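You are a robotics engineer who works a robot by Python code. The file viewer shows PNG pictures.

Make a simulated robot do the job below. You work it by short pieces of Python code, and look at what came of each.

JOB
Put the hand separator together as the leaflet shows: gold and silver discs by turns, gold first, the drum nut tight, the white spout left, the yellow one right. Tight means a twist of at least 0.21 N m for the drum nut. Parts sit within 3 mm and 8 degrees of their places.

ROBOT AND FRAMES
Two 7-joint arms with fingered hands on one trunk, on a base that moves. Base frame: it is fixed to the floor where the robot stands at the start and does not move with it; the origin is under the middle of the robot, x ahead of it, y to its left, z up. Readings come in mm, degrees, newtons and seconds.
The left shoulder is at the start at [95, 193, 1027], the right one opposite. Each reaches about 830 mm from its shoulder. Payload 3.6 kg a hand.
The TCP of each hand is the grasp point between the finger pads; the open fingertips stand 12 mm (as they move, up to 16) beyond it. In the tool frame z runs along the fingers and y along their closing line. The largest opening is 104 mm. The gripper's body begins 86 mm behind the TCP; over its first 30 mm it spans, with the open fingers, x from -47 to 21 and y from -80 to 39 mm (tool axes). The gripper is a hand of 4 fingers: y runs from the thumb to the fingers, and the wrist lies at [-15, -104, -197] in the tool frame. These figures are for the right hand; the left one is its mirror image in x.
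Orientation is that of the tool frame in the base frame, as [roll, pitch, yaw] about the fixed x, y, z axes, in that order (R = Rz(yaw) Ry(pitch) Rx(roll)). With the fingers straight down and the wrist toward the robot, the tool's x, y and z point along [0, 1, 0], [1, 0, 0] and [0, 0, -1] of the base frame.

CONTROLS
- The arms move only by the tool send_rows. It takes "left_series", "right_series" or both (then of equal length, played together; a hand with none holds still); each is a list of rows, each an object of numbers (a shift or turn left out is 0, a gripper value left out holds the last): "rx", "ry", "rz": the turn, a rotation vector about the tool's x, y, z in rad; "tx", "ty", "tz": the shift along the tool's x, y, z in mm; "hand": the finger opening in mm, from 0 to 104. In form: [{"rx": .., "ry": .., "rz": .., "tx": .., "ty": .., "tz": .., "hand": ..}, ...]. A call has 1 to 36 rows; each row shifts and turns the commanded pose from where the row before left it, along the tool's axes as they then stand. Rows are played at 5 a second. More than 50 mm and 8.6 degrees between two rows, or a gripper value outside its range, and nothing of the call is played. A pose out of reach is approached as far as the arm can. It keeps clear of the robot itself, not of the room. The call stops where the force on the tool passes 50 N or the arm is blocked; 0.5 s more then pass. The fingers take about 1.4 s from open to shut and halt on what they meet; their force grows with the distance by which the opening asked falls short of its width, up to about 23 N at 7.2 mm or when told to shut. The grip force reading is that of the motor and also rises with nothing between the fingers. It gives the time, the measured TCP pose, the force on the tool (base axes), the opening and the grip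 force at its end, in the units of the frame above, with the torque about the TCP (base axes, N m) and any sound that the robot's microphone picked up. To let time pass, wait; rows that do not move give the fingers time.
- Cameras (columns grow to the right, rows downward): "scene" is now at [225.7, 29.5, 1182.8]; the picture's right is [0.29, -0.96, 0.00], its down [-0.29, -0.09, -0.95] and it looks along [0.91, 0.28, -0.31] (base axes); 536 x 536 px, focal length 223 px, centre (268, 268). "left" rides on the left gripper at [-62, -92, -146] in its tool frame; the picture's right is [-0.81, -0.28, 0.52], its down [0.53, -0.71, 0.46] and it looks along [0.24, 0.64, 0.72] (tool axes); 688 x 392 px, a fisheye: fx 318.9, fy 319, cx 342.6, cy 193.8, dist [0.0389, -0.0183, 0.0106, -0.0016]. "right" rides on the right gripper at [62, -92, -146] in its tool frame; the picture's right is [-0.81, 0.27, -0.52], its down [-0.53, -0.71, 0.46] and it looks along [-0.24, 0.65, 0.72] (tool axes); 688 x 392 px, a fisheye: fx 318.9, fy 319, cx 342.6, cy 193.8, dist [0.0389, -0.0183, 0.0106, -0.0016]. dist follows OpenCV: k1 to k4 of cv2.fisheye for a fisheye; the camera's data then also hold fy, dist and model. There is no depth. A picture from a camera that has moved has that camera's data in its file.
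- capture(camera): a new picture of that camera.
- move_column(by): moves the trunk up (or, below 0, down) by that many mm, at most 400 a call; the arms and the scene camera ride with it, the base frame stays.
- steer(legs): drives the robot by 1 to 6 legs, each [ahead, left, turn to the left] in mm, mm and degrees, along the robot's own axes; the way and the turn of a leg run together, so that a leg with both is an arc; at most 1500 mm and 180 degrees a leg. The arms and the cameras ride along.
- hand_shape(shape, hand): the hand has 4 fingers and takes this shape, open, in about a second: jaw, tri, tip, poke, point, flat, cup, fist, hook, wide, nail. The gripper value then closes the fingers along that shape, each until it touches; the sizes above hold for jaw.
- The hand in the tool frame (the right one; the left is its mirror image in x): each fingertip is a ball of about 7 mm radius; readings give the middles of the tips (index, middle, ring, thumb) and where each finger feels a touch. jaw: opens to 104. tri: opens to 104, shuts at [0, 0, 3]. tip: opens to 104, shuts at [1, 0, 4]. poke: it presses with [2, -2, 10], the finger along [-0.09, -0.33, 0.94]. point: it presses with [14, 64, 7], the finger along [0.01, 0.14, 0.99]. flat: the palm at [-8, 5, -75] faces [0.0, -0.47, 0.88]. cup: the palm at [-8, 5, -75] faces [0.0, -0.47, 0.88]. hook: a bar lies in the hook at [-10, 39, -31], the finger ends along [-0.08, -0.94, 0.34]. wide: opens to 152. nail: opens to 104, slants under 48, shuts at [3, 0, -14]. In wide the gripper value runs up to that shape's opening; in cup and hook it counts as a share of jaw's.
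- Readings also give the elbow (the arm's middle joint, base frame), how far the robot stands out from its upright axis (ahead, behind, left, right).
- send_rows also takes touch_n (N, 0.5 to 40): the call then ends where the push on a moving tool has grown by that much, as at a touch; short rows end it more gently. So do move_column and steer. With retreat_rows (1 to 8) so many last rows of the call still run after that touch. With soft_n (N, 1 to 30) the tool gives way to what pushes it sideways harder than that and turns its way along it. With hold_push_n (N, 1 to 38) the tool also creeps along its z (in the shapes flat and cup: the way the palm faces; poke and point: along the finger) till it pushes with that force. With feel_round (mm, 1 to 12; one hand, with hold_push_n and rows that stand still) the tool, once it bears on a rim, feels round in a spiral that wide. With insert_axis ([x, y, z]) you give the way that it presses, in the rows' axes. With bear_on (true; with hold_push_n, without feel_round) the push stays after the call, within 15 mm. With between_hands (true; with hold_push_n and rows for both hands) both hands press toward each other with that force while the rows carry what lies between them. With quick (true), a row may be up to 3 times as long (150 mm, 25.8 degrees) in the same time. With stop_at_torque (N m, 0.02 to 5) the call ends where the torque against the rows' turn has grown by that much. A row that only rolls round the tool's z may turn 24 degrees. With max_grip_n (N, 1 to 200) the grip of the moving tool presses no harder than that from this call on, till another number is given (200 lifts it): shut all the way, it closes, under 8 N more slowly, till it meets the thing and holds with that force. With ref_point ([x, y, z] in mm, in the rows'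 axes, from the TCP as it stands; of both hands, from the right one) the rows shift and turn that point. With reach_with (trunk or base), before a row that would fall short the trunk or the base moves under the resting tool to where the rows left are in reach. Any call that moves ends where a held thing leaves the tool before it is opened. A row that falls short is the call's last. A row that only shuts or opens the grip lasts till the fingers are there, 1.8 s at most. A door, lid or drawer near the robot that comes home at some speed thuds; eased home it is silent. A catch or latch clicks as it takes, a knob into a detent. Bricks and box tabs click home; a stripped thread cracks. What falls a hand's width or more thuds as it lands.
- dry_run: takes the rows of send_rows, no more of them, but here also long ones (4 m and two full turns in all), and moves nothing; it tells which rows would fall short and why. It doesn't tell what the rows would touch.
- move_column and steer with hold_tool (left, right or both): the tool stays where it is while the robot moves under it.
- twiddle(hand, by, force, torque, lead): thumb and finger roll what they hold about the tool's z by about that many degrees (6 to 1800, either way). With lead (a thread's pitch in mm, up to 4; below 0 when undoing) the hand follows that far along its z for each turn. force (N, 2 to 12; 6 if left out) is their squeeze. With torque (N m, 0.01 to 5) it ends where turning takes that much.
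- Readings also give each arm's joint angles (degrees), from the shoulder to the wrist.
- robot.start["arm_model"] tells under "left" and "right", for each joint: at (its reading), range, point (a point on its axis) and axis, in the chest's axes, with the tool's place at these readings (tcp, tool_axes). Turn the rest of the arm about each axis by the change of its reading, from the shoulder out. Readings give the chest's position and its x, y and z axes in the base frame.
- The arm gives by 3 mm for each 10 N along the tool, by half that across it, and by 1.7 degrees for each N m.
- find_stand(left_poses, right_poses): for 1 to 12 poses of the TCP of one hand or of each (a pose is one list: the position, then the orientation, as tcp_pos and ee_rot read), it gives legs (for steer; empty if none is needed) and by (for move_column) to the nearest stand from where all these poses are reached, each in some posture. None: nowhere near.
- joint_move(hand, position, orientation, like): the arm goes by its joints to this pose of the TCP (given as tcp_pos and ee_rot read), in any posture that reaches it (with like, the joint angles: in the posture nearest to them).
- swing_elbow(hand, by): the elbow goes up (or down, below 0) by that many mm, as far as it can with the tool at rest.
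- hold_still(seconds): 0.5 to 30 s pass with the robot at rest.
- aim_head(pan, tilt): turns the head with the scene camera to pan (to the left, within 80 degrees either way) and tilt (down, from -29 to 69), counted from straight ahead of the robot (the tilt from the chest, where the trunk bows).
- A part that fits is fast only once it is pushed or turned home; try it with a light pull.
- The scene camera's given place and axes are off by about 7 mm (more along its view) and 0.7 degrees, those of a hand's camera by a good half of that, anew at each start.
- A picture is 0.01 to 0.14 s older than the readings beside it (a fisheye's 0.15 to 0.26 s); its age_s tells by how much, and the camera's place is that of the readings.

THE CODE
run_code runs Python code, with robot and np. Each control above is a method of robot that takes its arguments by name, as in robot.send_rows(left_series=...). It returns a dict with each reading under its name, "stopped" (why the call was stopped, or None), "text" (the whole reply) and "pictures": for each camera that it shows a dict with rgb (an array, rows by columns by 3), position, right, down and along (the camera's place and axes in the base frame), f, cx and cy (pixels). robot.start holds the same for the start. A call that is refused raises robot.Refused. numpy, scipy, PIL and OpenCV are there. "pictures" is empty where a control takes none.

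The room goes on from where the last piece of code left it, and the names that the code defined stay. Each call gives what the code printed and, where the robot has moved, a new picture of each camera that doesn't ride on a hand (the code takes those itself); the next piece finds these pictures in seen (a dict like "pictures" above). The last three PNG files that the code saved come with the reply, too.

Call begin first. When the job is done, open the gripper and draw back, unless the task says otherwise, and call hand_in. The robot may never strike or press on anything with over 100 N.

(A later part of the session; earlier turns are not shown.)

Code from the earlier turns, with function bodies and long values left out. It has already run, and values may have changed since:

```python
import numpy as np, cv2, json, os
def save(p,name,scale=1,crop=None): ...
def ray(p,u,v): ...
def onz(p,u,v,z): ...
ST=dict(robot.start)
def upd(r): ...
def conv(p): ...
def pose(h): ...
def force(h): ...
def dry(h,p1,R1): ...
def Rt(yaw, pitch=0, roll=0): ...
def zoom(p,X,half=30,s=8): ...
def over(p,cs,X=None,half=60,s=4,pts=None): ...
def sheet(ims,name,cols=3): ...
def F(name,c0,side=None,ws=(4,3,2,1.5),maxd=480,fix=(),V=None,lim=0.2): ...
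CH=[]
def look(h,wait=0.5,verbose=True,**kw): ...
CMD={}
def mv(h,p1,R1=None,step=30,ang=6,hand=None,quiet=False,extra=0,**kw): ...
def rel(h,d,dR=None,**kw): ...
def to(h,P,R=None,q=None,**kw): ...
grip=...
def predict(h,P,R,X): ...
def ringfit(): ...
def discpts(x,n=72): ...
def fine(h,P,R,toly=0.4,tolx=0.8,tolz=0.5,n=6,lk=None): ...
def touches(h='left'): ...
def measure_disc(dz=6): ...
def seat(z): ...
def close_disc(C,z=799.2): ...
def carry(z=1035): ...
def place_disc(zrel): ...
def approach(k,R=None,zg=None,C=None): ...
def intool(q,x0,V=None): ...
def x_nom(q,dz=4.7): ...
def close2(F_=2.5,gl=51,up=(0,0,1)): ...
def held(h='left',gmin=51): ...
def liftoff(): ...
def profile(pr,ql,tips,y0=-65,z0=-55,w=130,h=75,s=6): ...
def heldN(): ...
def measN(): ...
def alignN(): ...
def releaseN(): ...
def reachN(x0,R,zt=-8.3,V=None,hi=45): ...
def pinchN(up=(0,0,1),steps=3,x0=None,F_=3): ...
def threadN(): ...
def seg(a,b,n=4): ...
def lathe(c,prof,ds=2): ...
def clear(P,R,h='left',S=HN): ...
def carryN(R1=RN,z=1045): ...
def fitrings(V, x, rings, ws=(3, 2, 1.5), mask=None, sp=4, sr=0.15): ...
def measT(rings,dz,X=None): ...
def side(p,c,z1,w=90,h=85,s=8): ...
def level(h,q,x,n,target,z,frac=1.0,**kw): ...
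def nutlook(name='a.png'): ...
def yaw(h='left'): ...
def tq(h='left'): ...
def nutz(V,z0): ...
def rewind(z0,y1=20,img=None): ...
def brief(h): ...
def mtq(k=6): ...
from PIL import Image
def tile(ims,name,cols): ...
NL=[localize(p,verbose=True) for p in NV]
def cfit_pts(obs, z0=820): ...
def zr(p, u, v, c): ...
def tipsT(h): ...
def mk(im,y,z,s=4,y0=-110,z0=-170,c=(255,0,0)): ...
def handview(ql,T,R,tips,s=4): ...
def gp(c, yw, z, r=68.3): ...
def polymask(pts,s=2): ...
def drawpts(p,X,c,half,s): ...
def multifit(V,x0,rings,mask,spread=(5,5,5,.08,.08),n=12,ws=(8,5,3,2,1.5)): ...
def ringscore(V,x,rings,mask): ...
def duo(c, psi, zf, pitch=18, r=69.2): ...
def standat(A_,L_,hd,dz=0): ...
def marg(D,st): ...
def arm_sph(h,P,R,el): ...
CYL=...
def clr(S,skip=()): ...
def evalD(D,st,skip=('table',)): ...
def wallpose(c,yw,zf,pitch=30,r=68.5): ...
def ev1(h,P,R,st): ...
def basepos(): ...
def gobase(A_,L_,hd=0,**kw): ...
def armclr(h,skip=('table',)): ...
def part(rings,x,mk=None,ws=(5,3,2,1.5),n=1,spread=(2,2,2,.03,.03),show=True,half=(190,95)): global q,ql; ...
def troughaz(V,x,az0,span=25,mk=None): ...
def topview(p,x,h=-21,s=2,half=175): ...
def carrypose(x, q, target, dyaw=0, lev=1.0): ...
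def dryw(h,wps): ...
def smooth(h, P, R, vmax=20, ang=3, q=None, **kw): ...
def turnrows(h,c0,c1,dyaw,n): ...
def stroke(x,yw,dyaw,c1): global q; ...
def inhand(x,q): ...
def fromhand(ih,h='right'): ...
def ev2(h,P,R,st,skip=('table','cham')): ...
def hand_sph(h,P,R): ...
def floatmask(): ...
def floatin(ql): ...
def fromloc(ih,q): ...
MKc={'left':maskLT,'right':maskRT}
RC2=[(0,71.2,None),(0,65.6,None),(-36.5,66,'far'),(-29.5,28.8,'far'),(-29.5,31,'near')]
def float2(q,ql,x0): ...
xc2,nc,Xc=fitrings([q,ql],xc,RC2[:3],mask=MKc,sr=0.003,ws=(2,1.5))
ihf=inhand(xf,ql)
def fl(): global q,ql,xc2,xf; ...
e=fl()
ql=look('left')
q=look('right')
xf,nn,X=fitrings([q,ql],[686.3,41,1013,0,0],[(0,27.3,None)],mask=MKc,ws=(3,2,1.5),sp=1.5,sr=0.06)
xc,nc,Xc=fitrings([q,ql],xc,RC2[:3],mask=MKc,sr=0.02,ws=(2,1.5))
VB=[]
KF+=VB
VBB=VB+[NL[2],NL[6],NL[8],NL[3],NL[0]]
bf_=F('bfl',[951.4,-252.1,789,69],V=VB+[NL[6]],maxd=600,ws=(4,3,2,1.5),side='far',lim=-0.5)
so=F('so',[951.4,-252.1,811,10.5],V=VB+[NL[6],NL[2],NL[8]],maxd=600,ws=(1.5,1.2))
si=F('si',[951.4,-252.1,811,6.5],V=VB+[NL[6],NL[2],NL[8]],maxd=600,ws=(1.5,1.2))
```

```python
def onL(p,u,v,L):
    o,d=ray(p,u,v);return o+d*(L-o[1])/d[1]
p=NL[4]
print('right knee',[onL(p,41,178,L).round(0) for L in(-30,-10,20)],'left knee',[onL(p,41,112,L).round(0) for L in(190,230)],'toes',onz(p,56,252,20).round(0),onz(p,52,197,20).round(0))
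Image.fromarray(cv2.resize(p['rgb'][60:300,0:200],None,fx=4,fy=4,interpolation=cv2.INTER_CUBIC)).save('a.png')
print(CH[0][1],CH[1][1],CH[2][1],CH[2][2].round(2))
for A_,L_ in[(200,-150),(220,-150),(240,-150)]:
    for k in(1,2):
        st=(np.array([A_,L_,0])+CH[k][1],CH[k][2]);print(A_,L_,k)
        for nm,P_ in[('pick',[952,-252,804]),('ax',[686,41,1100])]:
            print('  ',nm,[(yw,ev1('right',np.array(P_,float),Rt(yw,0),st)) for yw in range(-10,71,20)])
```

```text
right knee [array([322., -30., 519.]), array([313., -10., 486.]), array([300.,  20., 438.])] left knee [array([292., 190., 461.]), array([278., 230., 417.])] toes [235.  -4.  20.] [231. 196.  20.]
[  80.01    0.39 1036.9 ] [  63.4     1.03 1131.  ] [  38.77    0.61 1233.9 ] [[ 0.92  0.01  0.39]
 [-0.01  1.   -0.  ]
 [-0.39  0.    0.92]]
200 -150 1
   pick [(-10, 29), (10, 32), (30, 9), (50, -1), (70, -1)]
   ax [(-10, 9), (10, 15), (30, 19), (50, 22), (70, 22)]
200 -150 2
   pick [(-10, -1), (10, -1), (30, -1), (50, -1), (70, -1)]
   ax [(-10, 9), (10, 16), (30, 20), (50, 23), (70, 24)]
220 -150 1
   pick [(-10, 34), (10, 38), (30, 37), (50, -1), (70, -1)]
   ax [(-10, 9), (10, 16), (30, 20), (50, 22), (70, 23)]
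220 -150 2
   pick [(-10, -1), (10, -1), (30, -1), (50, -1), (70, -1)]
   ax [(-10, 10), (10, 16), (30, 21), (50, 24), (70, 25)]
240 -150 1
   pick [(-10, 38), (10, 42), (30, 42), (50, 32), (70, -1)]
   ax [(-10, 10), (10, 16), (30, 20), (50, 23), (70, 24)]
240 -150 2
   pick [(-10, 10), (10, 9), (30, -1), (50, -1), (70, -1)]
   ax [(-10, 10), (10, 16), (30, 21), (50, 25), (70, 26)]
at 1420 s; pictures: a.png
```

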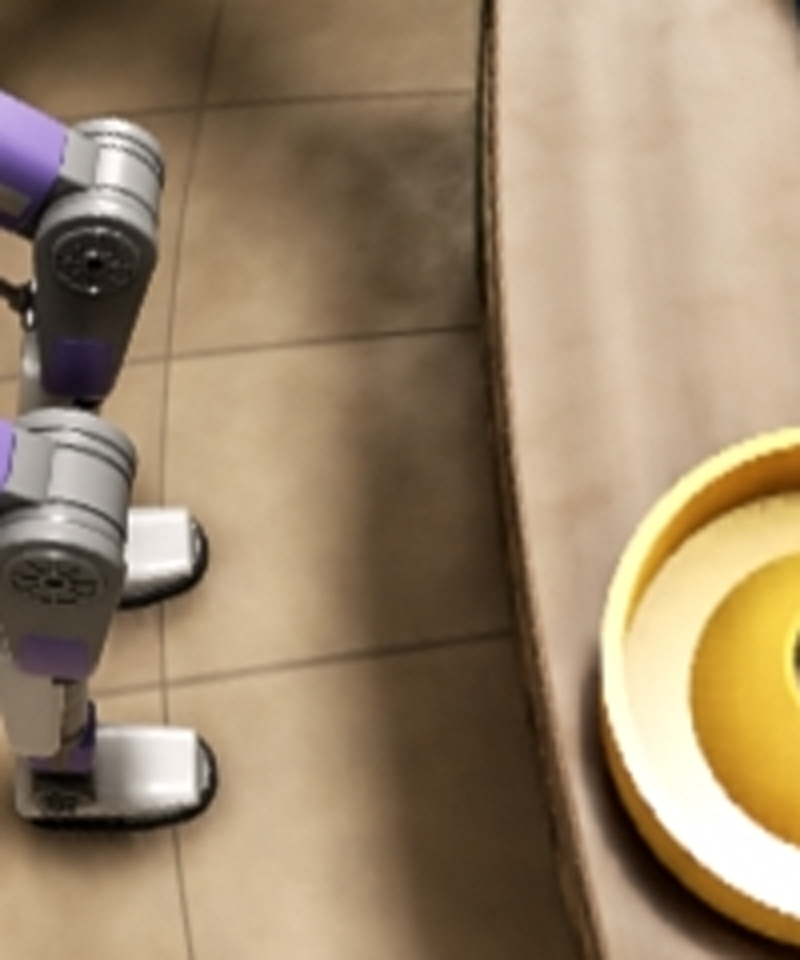

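```python
to('right',(850,-270,1000),Rt(20,0),hand=40,quiet=True)
to('left',(670,110,1140),Rt(-35,10,-15),quiet=True)
gobase(235,-112)
print(armclr('left'),armclr('right'),ST['right_joint angles'])
CS=np.array([952.8,-251.7,809.0])
R=Rt(20,0);P=np.array([CS[0],CS[1],804.5])-1.0*R[:,1]
print(dryw('right',[(P+[0,0,120],R),(P,R)])[0])
to('right',P+[0,0,110],R);q=look('right');ql=look('left')
RB=[(0,114.7,None),(0,110.2,'far'),(-90.6,67.5,'far'),(-67.6,10.7,None),(-67.6,6.6,None)]
xb,nb,X=fitrings([q,ql],[CS[0],CS[1],876.6,0,0],RB,mask=MKc,ws=(2,1.5),sr=0.01);print(xb.round(2))
sheet([drawpts(q,X,xb[:3]-[0,0,40],190,2),drawpts(ql,X,xb[:3]-[0,0,40],95,4)],'a.png',2)
```

```text
[ 237.7 -107.6    0.1] None [ 301. -111. 1127.]
{} {} [109.4, 24.7, -47.8, 66.4, 55.8, -81.1, 9.2]
every row is in reach
R t=1426 p [ 951.5 -253.3  915.3] yaw 20.2 F [-0.3  0.3  0. ] T [-0.02  0.03  0.  ] gap 37.9 gf 0.0 stop: None [] []
loc [ 951.45 -252.24  915.56] z [ 0. -0. -1.] corr [-0.16  0.59  0.62 -0.05 -0.03  0.1 ] n 755 med 0.26 sd [0.16 0.24 0.21]
loc [ 754.5   126.6  1141.81] z [-0.01 -0.3  -0.95] corr [-0.57  1.41 -0.26  0.06  0.05  0.06] n 840 med 0.19 sd [0.35 0.38 0.2 ]
[ 952.96 -251.8   875.73   -0.     -0.01]
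at 1427 s; pictures: scene, a.png
```

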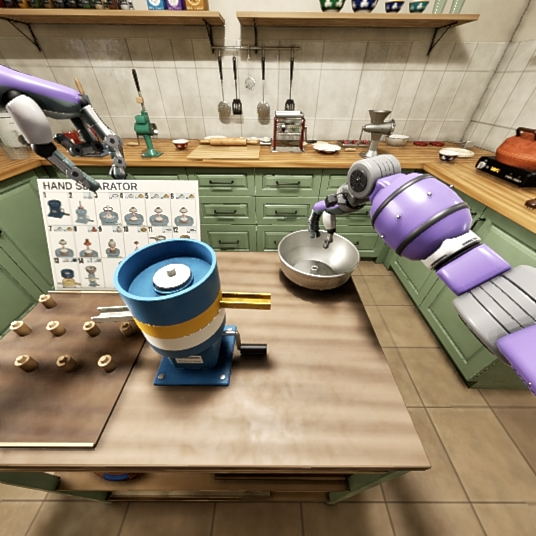

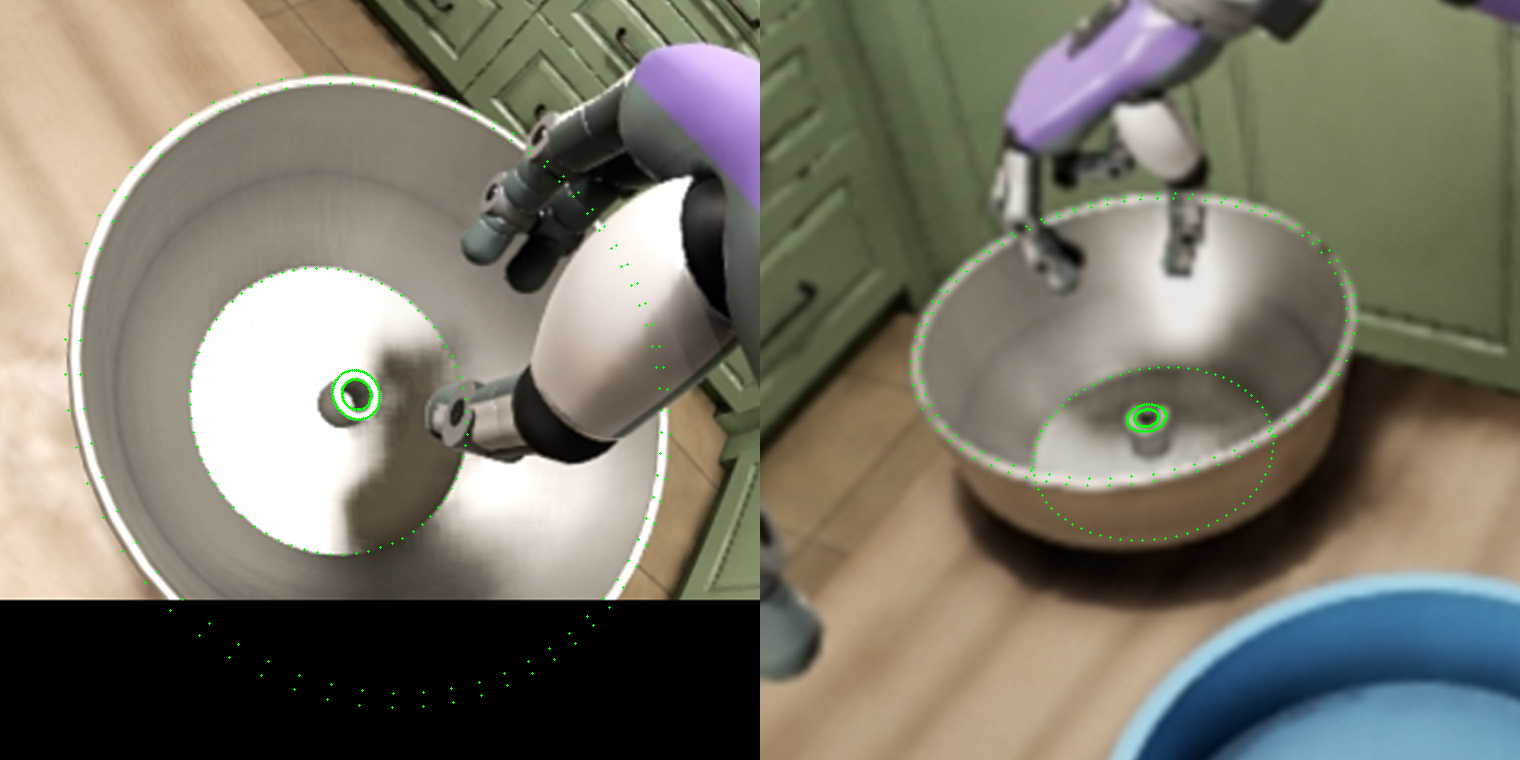

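```python
P=np.array([xb[0],xb[1],803.0])
to('right',P+[0,0,30],R,q=q,step=10,touch_n=4,quiet=True);print(armclr('right',('table','bowl')))
q=fine('right',P+[0,0,30],R,n=3,toly=0.7,tolx=0.5,tolz=1)
r=to('right',P,R,q=q,step=3,touch_n=2.5);q=look('right');print((R.T@(q['tcp']-P)).round(1),touches('right'))
upd(robot.hold_still(seconds=1));f0=force('right');print([t for t in ST['text'].split('\n') if 'mean' in t])
grip('right',0,5,max_grip_n=15);brief('right');print(ST['right_fingertips'])
rel('right',[0,0,16],step=2.5,extra=5);print(ST['right_fingertips'])
MK=MKc
xb=part(RB,xb+[0,0,14,0,0],n=5,spread=(1,1,2,.02,.02),half=(190,95))
```

```text
{}
  fine 0 err tool [-2.04 -1.3  -1.24] ang 0.27 371
  fine 1 err tool [ 0.42  0.85 -0.08] ang 0.29 356
  fine 2 err tool [1.37 0.55 1.23] ang 0.48 353
  fine 3 err tool [-0.1   0.21 -1.27] ang 0.31 379
R t=1436 p [ 952.9 -252.5  803.8] yaw 19.8 F [ 0.1 -0.6  1. ] T [ 0.01  0.03 -0.02] gap 37.9 gf 0.0 stop: None [] []
loc [ 952.23 -251.6   803.85] z [ 0. -0. -1.] corr [-0.56  0.6   0.39  0.07 -0.1   0.06] n 234 med 0.21 sd [0.33 0.31 0.62]
[ 0.4 -0.6 -0.9] []
['left_mean force: [-0.18, 0.11, 0.27]', 'right_mean force: [0.03, -0.03, -0.21]']
R t=1440 p [ 952.8 -252.5  803.7] yaw 19.8 F [0.2 0.6 0.5] T [-0.02 -0.    0.01] gap 11.9 gf 15.0 stop: None ['right_mean force: [-0.27, 0.01, 0.07]', 'right_touch: [[6.0, 10.9, 3.8], [-6.3, 10.6, 4.2], -, [0.0, -7.5, 4.1]]'] []
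[[8.7, 13.9, 3.9], [-10.0, 12.5, 3.8], [-25.0, -5.7, -65.0], [-1.6, -12.6, 3.1]]
R t=1442 p [ 952.8 -252.   820.4] yaw 19.8 F [-0.5  0.  -2.2] T [ 0.01 -0.   -0.01] gap 11.9 gf 15.2 stop: None ['right_mean force: [-0.15, 0.09, -2.51]', 'right_touch: [[5.8, 11.3, 4.0], [-5.5, 9.6, 4.2], -, [0.6, -8.0, 2.6]]'] []
[[8.7, 13.9, 3.9], [-10.0, 12.5, 3.8], [-24.6, -3.0, -65.5], [0.1, -13.9, 2.8]]
part [ 954.5 -251.5  893.3] normal(deg) [0.3 0.3] score 170 | tcp [ 952.1 -251.8  820.1] in tool [ -0.7   2.5 -73.2] [ 0.    0.01 -1.  ]
at 1443 s; pictures: scene, a.png
```

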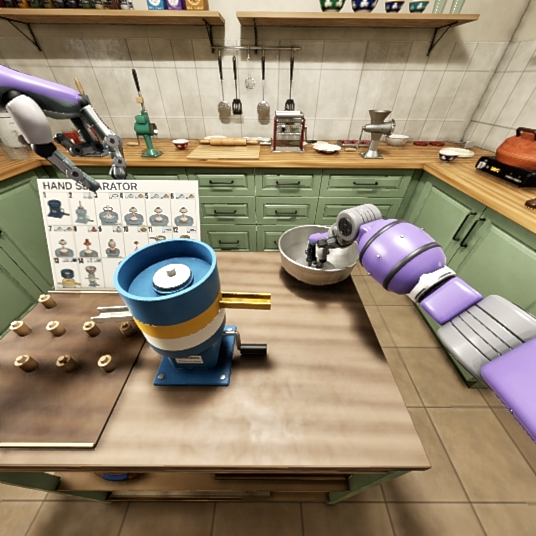

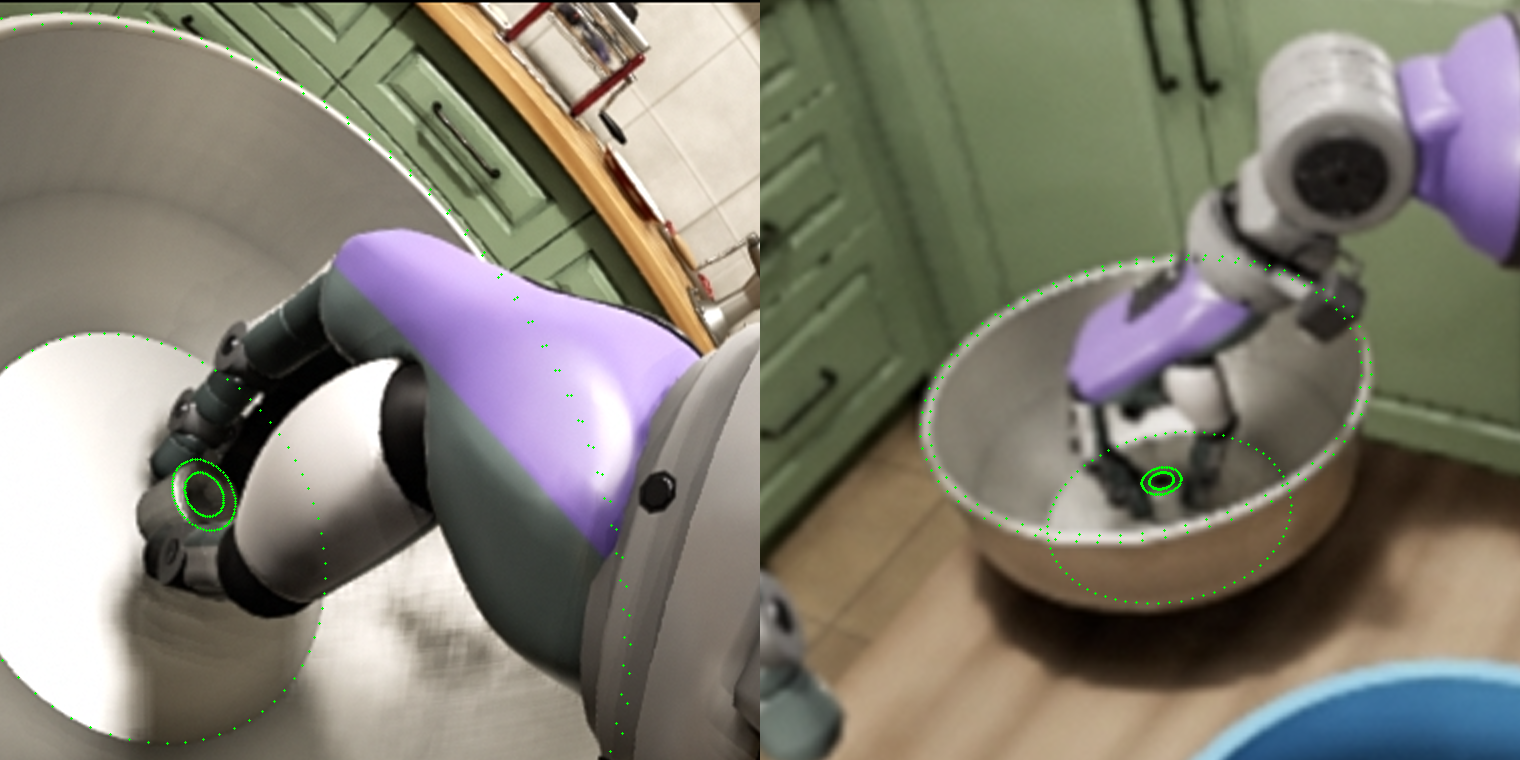

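```python
ihb=inhand(xb,q)
smooth('right',[830,-245,821],R,vmax=20,q=q)
xb=part(RB,fromhand(ihb),n=4,spread=(1,1,2,.02,.02),show=False);ihb2=inhand(xb,q);print(armclr('right',('table','bowl')))
CYL.pop('bowl',None)
POL2,ROL2=np.array([720,340,1030.]),Rt(-45,30,-15)
print(predict('left',POL2,ROL2,np.array([[686,41,1160],[686,41,1036],[571,41,1150],[686,156,1150]])).round(0),dry('left',POL2,ROL2)[0],clr(hand_sph('left',POL2,ROL2)))
to('left',(730,320,1130),Rt(-40,20,-15),quiet=True);to('left',POL2,ROL2);print(armclr('left'))
Rb=Rt(40,0);P1=np.array([830,-245,1088.]);P2=np.array([686.4,40.5,1088.])-Rb@[ihb2[0][0],ihb2[0][1],0]
print(dryw('right',[(P1,R),(P2,Rb),(P2-[0,0,34],Rb)])[0])
q=look('right');xb1=fitrings([q],fromloc(ihb2,q),RB,mask=MKc,ws=(3,2,1.5),sp=2,sr=0.05)[0];print(inhand(xb1,q))
```

```text
R t=1445 p [ 830.4 -246.7  820.7] yaw 20.2 F [-0.6 -0.3 -2.9] T [-0.   -0.01  0.02] gap 12.0 gf 14.5 stop: None ['right_touch: [[4.9, 9.8, 3.4], [-6.3, 10.0, 2.9], -, [-0.6, -8.2, 3.0]]'] []
part [ 832.8 -248.6  893.5] normal(deg) [ 0.8 -1.5] score 167 | tcp [ 831.  -245.6  820.9] in tool [ -3.    0.7 -72.6] [-0.02  0.01 -1.  ]
{'ytr': 74}
[[471. -10.]
 [504.  90.]
 [571. -30.]
 [441.  -1.]] every row is in reach {'hous': np.float64(214.75435449141463), 'crank': np.float64(399.7864080303082), 'plug': np.float64(200.59575421532617), 'table': np.float64(261.50839670557934), 'wtr': np.float64(183.36491146887298), 'ytr': np.float64(367.5246453812612), 'leaf': np.float64(249.4047433319094)}
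L t=1449 p [ 719.7  339.9 1030.4] yaw -45.0 F [0.3 0.  0.6] T [ 0.01  0.01 -0.02] gap 20.2 gf 0.1 stop: None [] []
{}
every row is in reach
loc [ 831.1  -245.92  821.84] z [-0.    0.01 -1.  ] corr [ 0.47  0.26  1.23  0.03 -0.03  0.1 ] n 315 med 0.18 sd [0.24 0.14 0.26]
(array([ -3.44,   1.61, -72.61]), array([-0.04,  0.01, -1.  ]))
at 1449 s; pictures: scene
```

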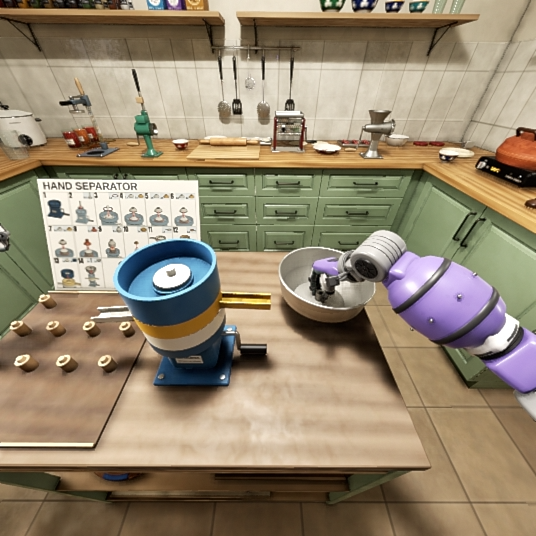

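```python
def bowlin():
    global q,xb,ihb
    q=look('right',verbose=False);xb=fitrings([q],fromloc(ihb,q),RB,mask=MKc,ws=(5,3,2,1.5),sp=3,sr=0.05)[0];ihb=inhand(xb,q)
    print('t=%.0f'%ST['clock'],ihb[0].round(1),np.degrees(ihb[1][:2]).round(1),touches('right'))
ihb=inhand(xb1,q)
for i in range(4):
    upd(robot.hold_still(seconds=2.5));bowlin()
save(q,'a.png',2)
```

```text
t=1452 [ -2.7   3.5 -72.7] [-1.3  0.7] ['right_touch: [[6.0, 9.7, 3.8], [-5.2, 10.1, 5.0], -, [0.9, -8.8, 2.0]]']
t=1455 [ -5.1   0.6 -73. ] [-2.4 -0.3] ['right_touch: [[5.3, 9.7, 4.7], [-6.1, 10.2, 5.6], -, [0.3, -9.6, 2.5]]']
t=1458 [ -5.3   0.5 -73.1] [-2.5 -0.3] ['right_touch: [[5.2, 10.1, 4.0], [-5.3, 10.4, 4.8], -, [-0.3, -8.1, 3.1]]']
t=1461 [ -5.5   0.3 -73.2] [-2.7 -0.3] ['right_touch: [[5.6, 10.3, 4.3], [-6.8, 10.2, 4.6], -, [-0.1, -8.6, 3.4]]']
at 1461 s; pictures: scene, a.png
```

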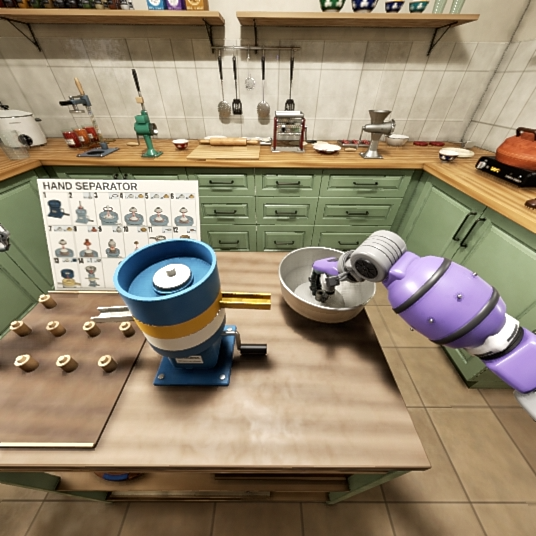

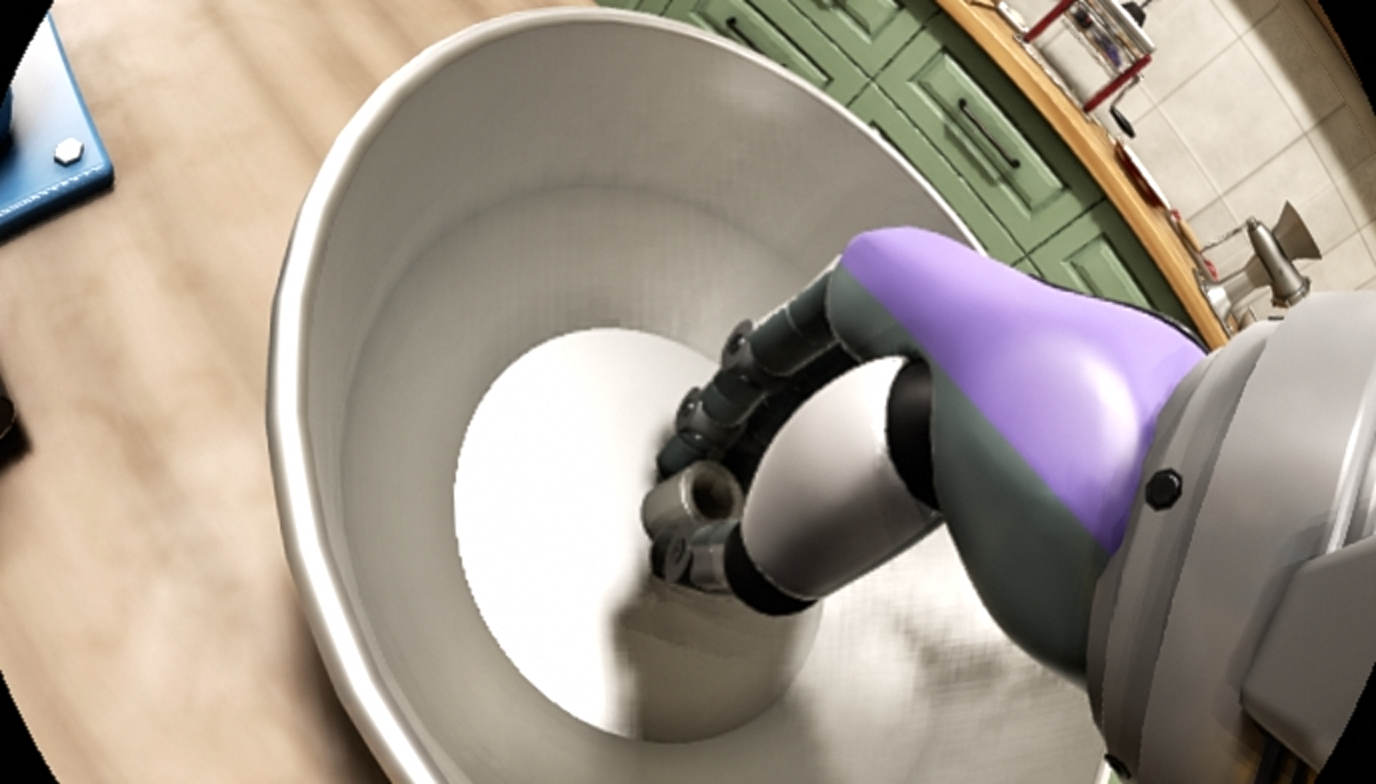

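```python
ROL2=Rt(-45,36,-27);to('left',POL2,ROL2,quiet=True);print(predict('left',POL2,ROL2,np.array([[686,41,1160],[686,41,1036],[571,41,1150],[686,156,1150]])).round(0),armclr('left'))
P1,R1=carrypose(xb,q,[830,-245,1162],0,1)
smooth('right',P1,R1,vmax=16,q=q);bowlin()
P2,R2=carrypose(xb,q,[686.4,40.5,1162],20,1);P3,R3=carrypose(xb,q,[686.4,40.5,1127],20,1)
d=dryw('right',[(P2,R2),(P3,R3)])[0];print(d)
if d.startswith('every') and abs(ihb[0][2]+73)<2 and np.hypot(*ihb[1][:2])<0.1:
    smooth('right',P2,R2,vmax=16,q=q);bowlin();print(armclr('right'),ST['right_joint angles'])
    ql=look('left');tile([ql['rgb'],q['rgb']],'a.png',2)
```

```text
[[471.  45.]
 [489. 141.]
 [563.  36.]
 [448.  45.]] {}
R t=1468 p [ 830.2 -242.5 1088.8] yaw 20.2 F [ 0.3  1.1 -2.2] T [ 0.    0.01 -0.01] gap 11.7 gf 15.2 stop: None ['right_touch: [[6.6, 9.9, 3.7], [-7.2, 8.1, 4.3], -, [-0.6, -8.5, 2.5]]'] []
t=1469 [ -4.    1.8 -74.1] [-1.4  0.5] ['right_touch: [[5.6, 9.9, 3.9], [-6.7, 9.5, 5.0], -, [0.2, -9.7, 2.7]]']
every row is in reach
R t=1476 p [ 685.4   40.3 1084.2] yaw 40.2 F [-0.4  0.6 -1.9] T [-0.    0.03  0.  ] gap 11.2 gf 15.1 stop: None ['right_touch: [[6.7, 9.8, 3.8], [-6.6, 10.3, 5.2], -, [-0.9, -8.6, 2.8]]'] []
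t=1476 [ -3.5   2.7 -72.9] [-1.7  1.3] ['right_touch: [[6.3, 10.6, 3.9], [-6.3, 10.1, 4.9], -, [-1.1, -9.1, 4.1]]']
{'hous': 64} [126.8, 3.1, -64.0, 100.0, 67.6, -94.5, 51.0]
loc [ 720.79  340.36 1030.98] z [ 0.05 -0.69 -0.72] corr [-0.46  0.94  0.53  0.02  0.1  -0.08] n 751 med 0.15 sd [0.18 0.12 0.1 ]
at 1477 s; pictures: scene, a.png
```

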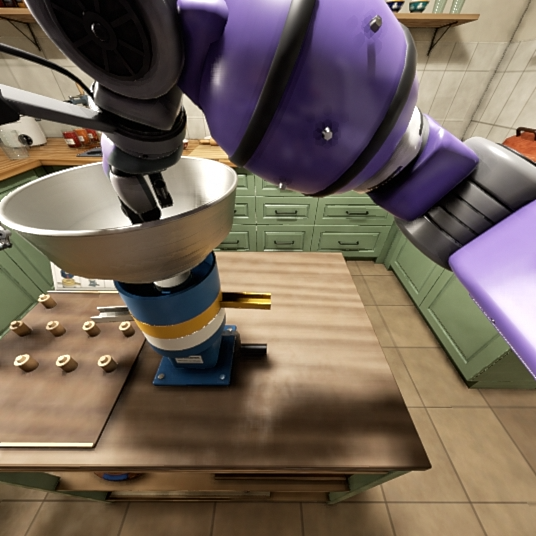

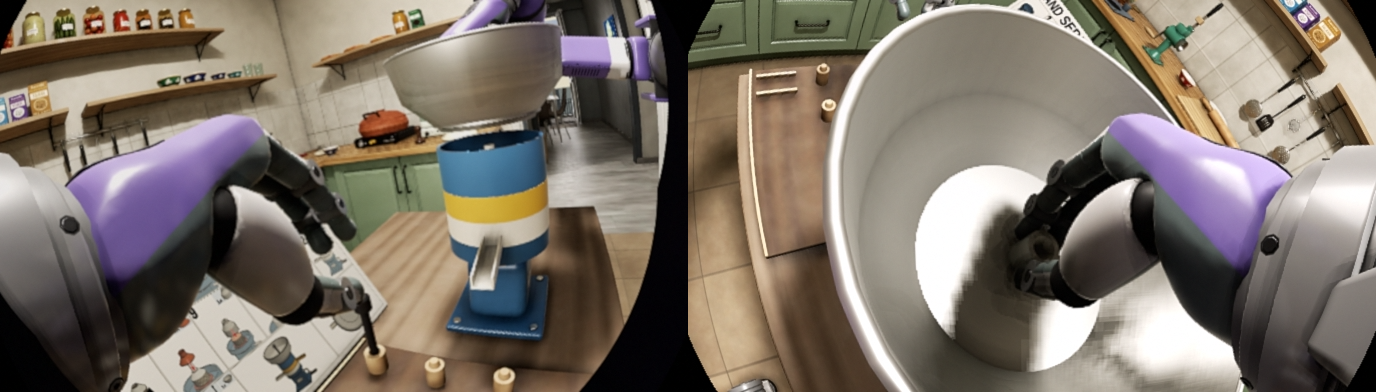

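```python
RB2=RB+[(0,114.7,'near')]
xb,nb,X=fitrings([q,ql],xb,RB[:1],mask=MKc,ws=(3,2,1.5),sp=2,sr=0.02);print(xb.round(2))
xb=fitrings([q],xb,RB,mask=MKc,ws=(3,2,1.5),sp=2,sr=0.02)[0];print(xb.round(2))
Pa,Ra=carrypose(xb,q,[686.4,40.5,1138],0,0.8);smooth('right',Pa,Ra,vmax=5,ang=1,q=q,touch_n=3)
bowlin();print(xb.round(2),q['n'],q['dy'].round(1));ql=look('left');ps=conv(robot.capture(camera='scene')['pictures']['scene'])
def sidev(p,z1=1090,w=200,h=110,s=7):
    im=side(p,[686.4,40.5],z1,w=w,h=h,s=s)
    for k in(-71,71): cv2.line(im,(int((w/2+k)*s),0),(int((w/2+k)*s),h*s),(0,255,0),1)
    return im
sheet([sidev(ql),sidev(ps)],'a.png',1)
```

```text
[ 686.97   39.8  1157.29    0.      0.01]
[ 687.12   41.46 1157.68   -0.01    0.01]
R t=1478 p [ 684.3   40.8 1065.8] yaw 40.1 F [-0.4 -0.2 -2.6] T [ 0.   -0.02  0.01] gap 11.2 gf 14.8 stop: None ['right_touch: [[5.8, 9.8, 3.7], [-5.3, 10.1, 4.9], -, [0.3, -9.2, 2.8]]'] []
t=1479 [ -2.9   2.5 -73. ] [-1.5  1.1] ['right_touch: [[5.9, 9.9, 4.8], [-5.7, 10.1, 5.2], -, [0.3, -8.3, 2.7]]']
[ 685.74   41.1  1138.64   -0.     -0.  ] 1067 [ 0.4 -0.2  0.2 -0.1 -0.1 -0.1]
loc [ 720.74  340.44 1030.97] z [ 0.05 -0.69 -0.72] corr [-0.51  1.02  0.52  0.02  0.1  -0.08] n 778 med 0.14 sd [0.19 0.08 0.1 ]
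at 1479 s; pictures: scene, a.png
```

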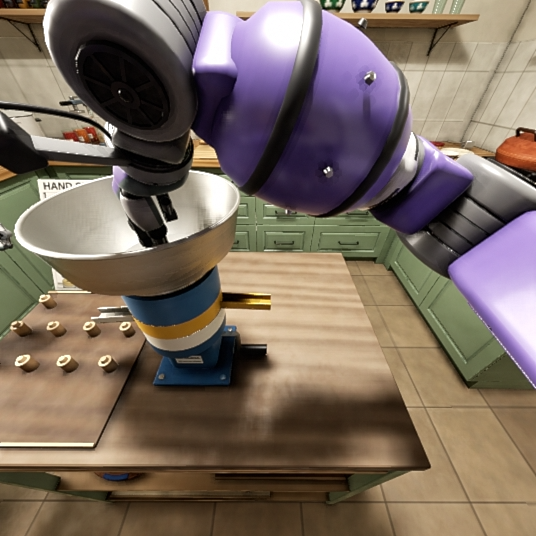

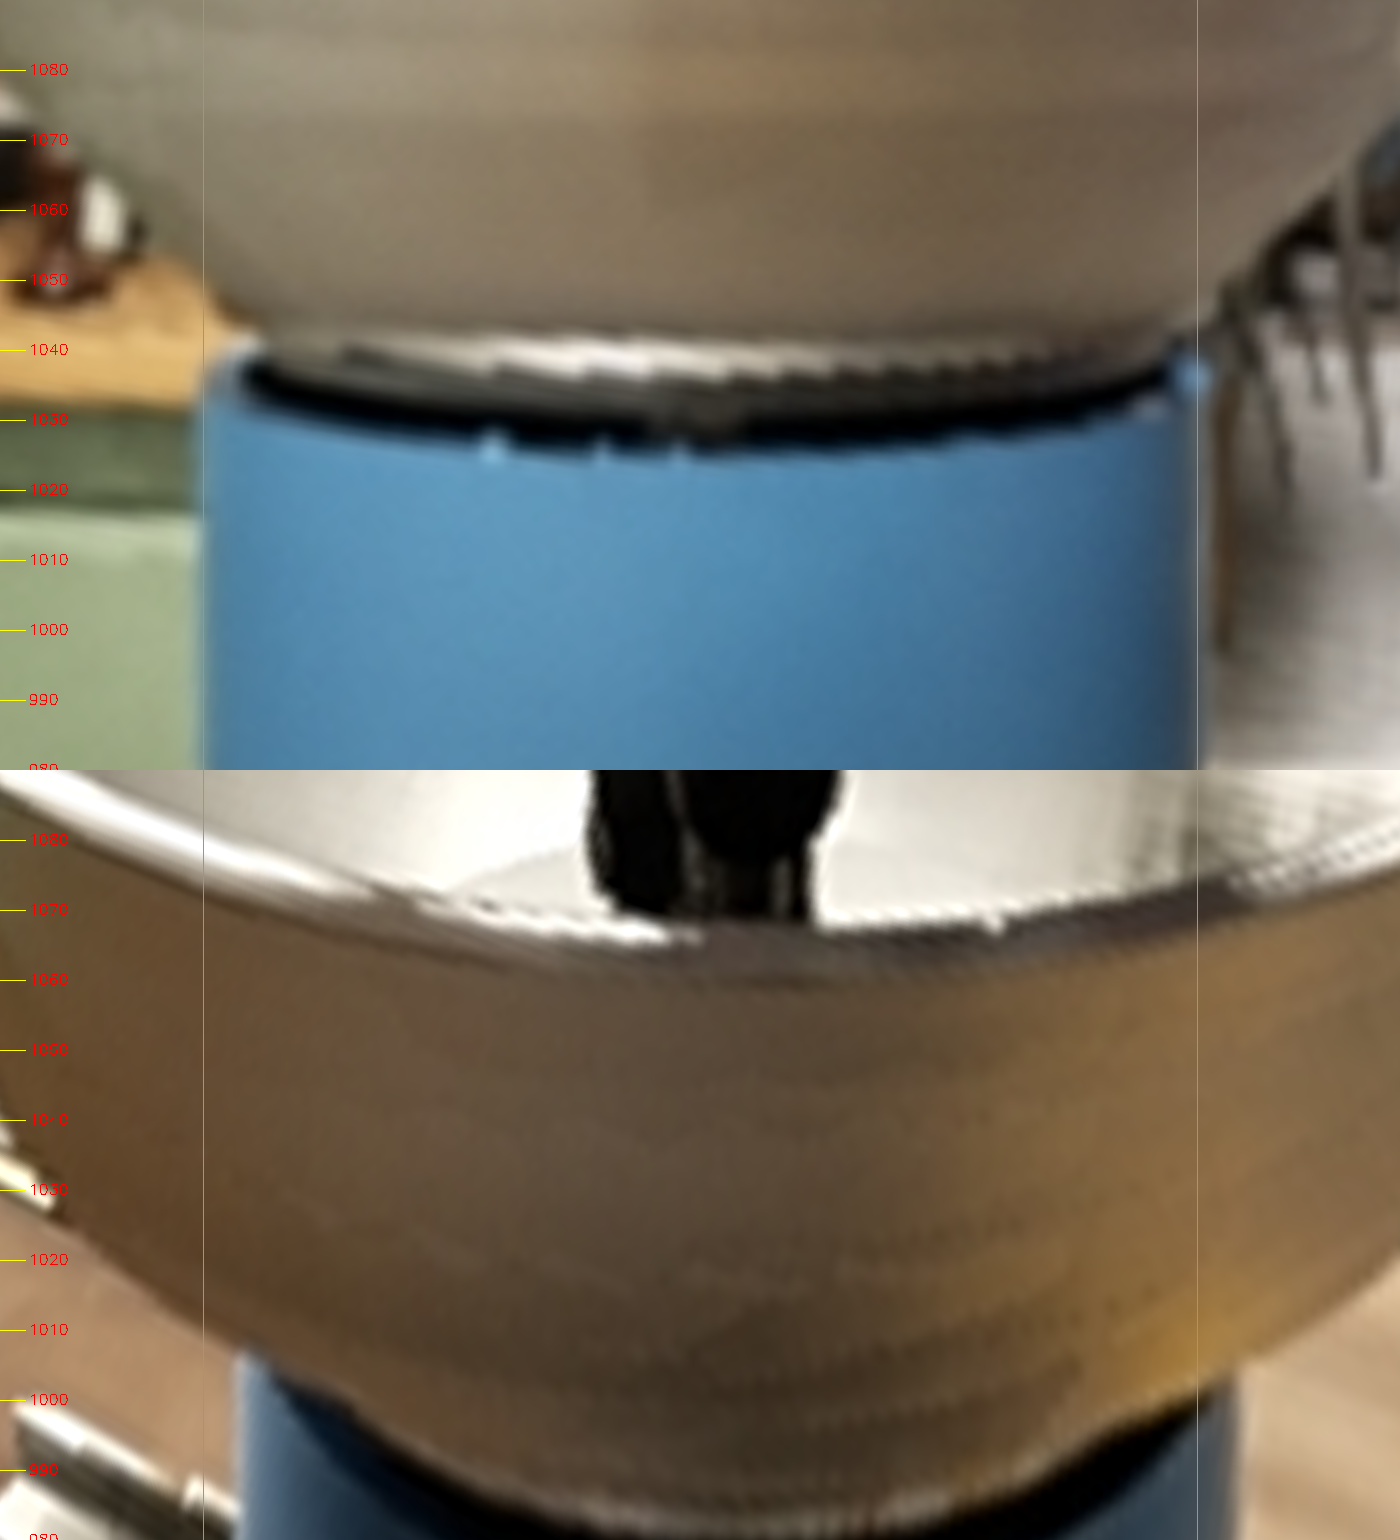

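```python
p0,R0_=CMD['right']
mv('right',p0+[1.3,0.4,0],step=2,quiet=True)
mv('right',p0+[1.3,0.4,-13],step=1.5,touch_n=3.5)
bowlin();print(xb.round(2));ql=look('left',verbose=False);print([t for t in ST['text'].split('\n') if 'mean' in t])
sheet([sidev(ql)],'a.png',1)
```

```text
resync
R t=1482 p [ 686.8   41.  1054.5] yaw 40.1 F [-0.1  0.3 -1.7] T [0.02 0.01 0.  ] gap 11.3 gf 14.9 stop: stopped in row 9 (right hand): the force on the tool changed by as much as was asked; the commanded pose now lies on the row's line, as far along as the tool got ['right_touch: [[5.0, 10.1, 3.6], [-5.1, 9.1, 4.7], -, [0.1, -8.4, 2.5]]'] []
t=1483 [ -2.5   2.6 -73. ] [-1.3  1.3] ['right_touch: [[5.5, 10.1, 3.8], [-5.8, 9.2, 5.0], -, [0.0, -9.4, 3.4]]']
[ 687.99   41.57 1128.34   -0.01   -0.  ]
['left_mean force: [0.03, -0.15, 0.26]', 'right_mean force: [0.18, -0.53, -1.55]']
at 1483 s; pictures: scene, a.png
```

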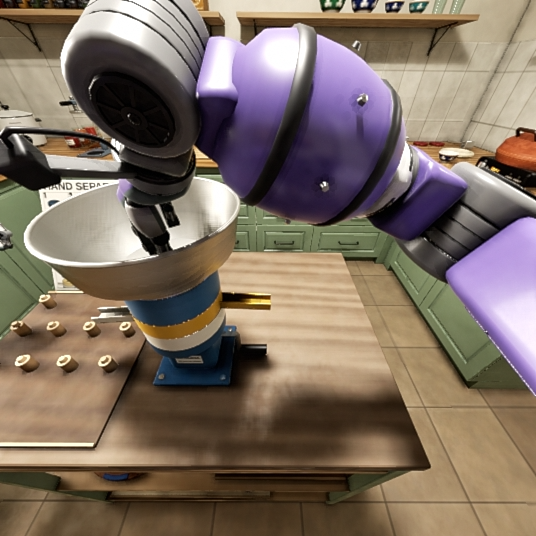

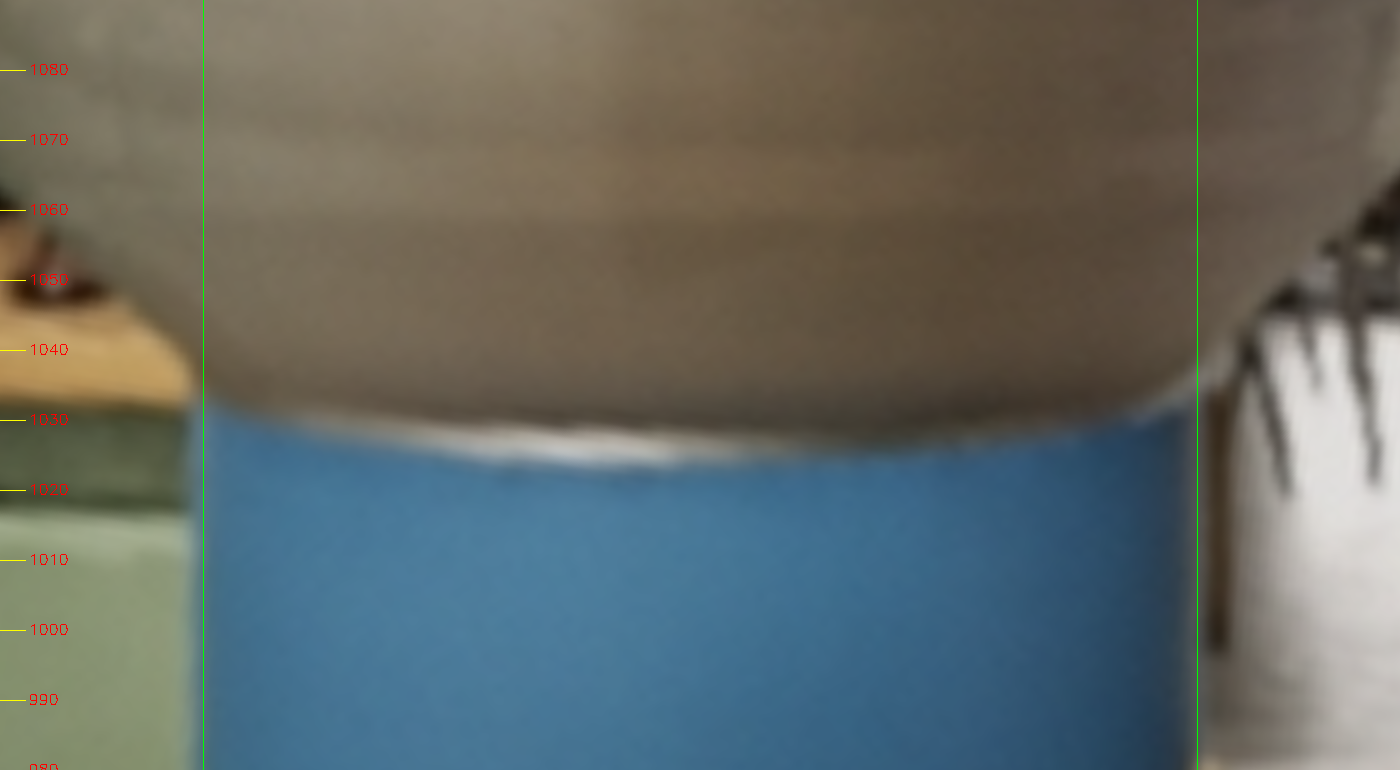

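```python
rel('right',[0,0,-1.2],step=1,extra=3)
grip('right',0,2,max_grip_n=3);grip('right',34,4);brief('right')
rel('right',[0,0,40],step=5,touch_n=3)
print(dry('right',pose('right')[0]+[0,0,75],pose('right')[1])[0])
rel('right',[0,0,75],step=15,touch_n=4);print(ST['right_joint angles'])
q=look('right');ql=look('left')
xb,nb,X=fitrings([q],[686.5,40.8,1127,0,0],RB,mask=MKc,ws=(4,3,2,1.5),sp=3,sr=0.03);print(xb.round(2))
sheet([sidev(ql)],'a.png',1);sheet([drawpts(q,X,xb[:3]-[0,0,40],190,3)],'b.png',1)
```

```text
R t=1484 p [ 685.5   41.1 1054.7] yaw 40.1 F [ 1.1  0.8 -0.1] T [-0.01 -0.03  0.01] gap 11.3 gf 14.8 stop: None ['right_mean force: [0.44, 0.35, 0.07]', 'right_touch: [[6.0, 10.6, 3.9], [-4.9, 10.1, 4.7], -, [0.2, -9.0, 2.6]]'] []
R t=1487 p [ 685.3   40.5 1054.8] yaw 40.1 F [-0.5 -0.2 -0.6] T [ 0.01 -0.01  0.  ] gap 34.9 gf 0.0 stop: None ['right_mean force: [0.34, -0.17, 0.21]'] []
R t=1489 p [ 685.9   40.2 1096.8] yaw 40.1 F [ 0.8  0.5 -0.3] T [ 0.02 -0.02 -0.01] gap 34.9 gf 0.1 stop: None [] []
every row is in reach
R t=1493 p [ 685.8   40.5 1168.9] yaw 40.1 F [ 0.3 -0.7 -0.2] T [0.03 0.02 0.02] gap 34.9 gf 0.1 stop: None [] []
[139.4, 2.2, -62.2, 89.6, 77.7, -94.3, 46.8]
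loc [ 686.16   39.91 1169.23] z [ 0.04 -0.01 -1.  ] corr [-0.2  -0.52  0.53  0.   -0.04 -0.04] n 1692 med 0.14 sd [0.11 0.17 0.19]
loc [ 720.31  339.87 1030.75] z [ 0.05 -0.69 -0.72] corr [-0.82  0.52  0.24  0.03  0.09 -0.06] n 718 med 0.14 sd [0.04 0.48 0.05]
[ 686.7    40.14 1127.25    0.01   -0.01]
at 1494 s; pictures: scene, a.png, b.png
```

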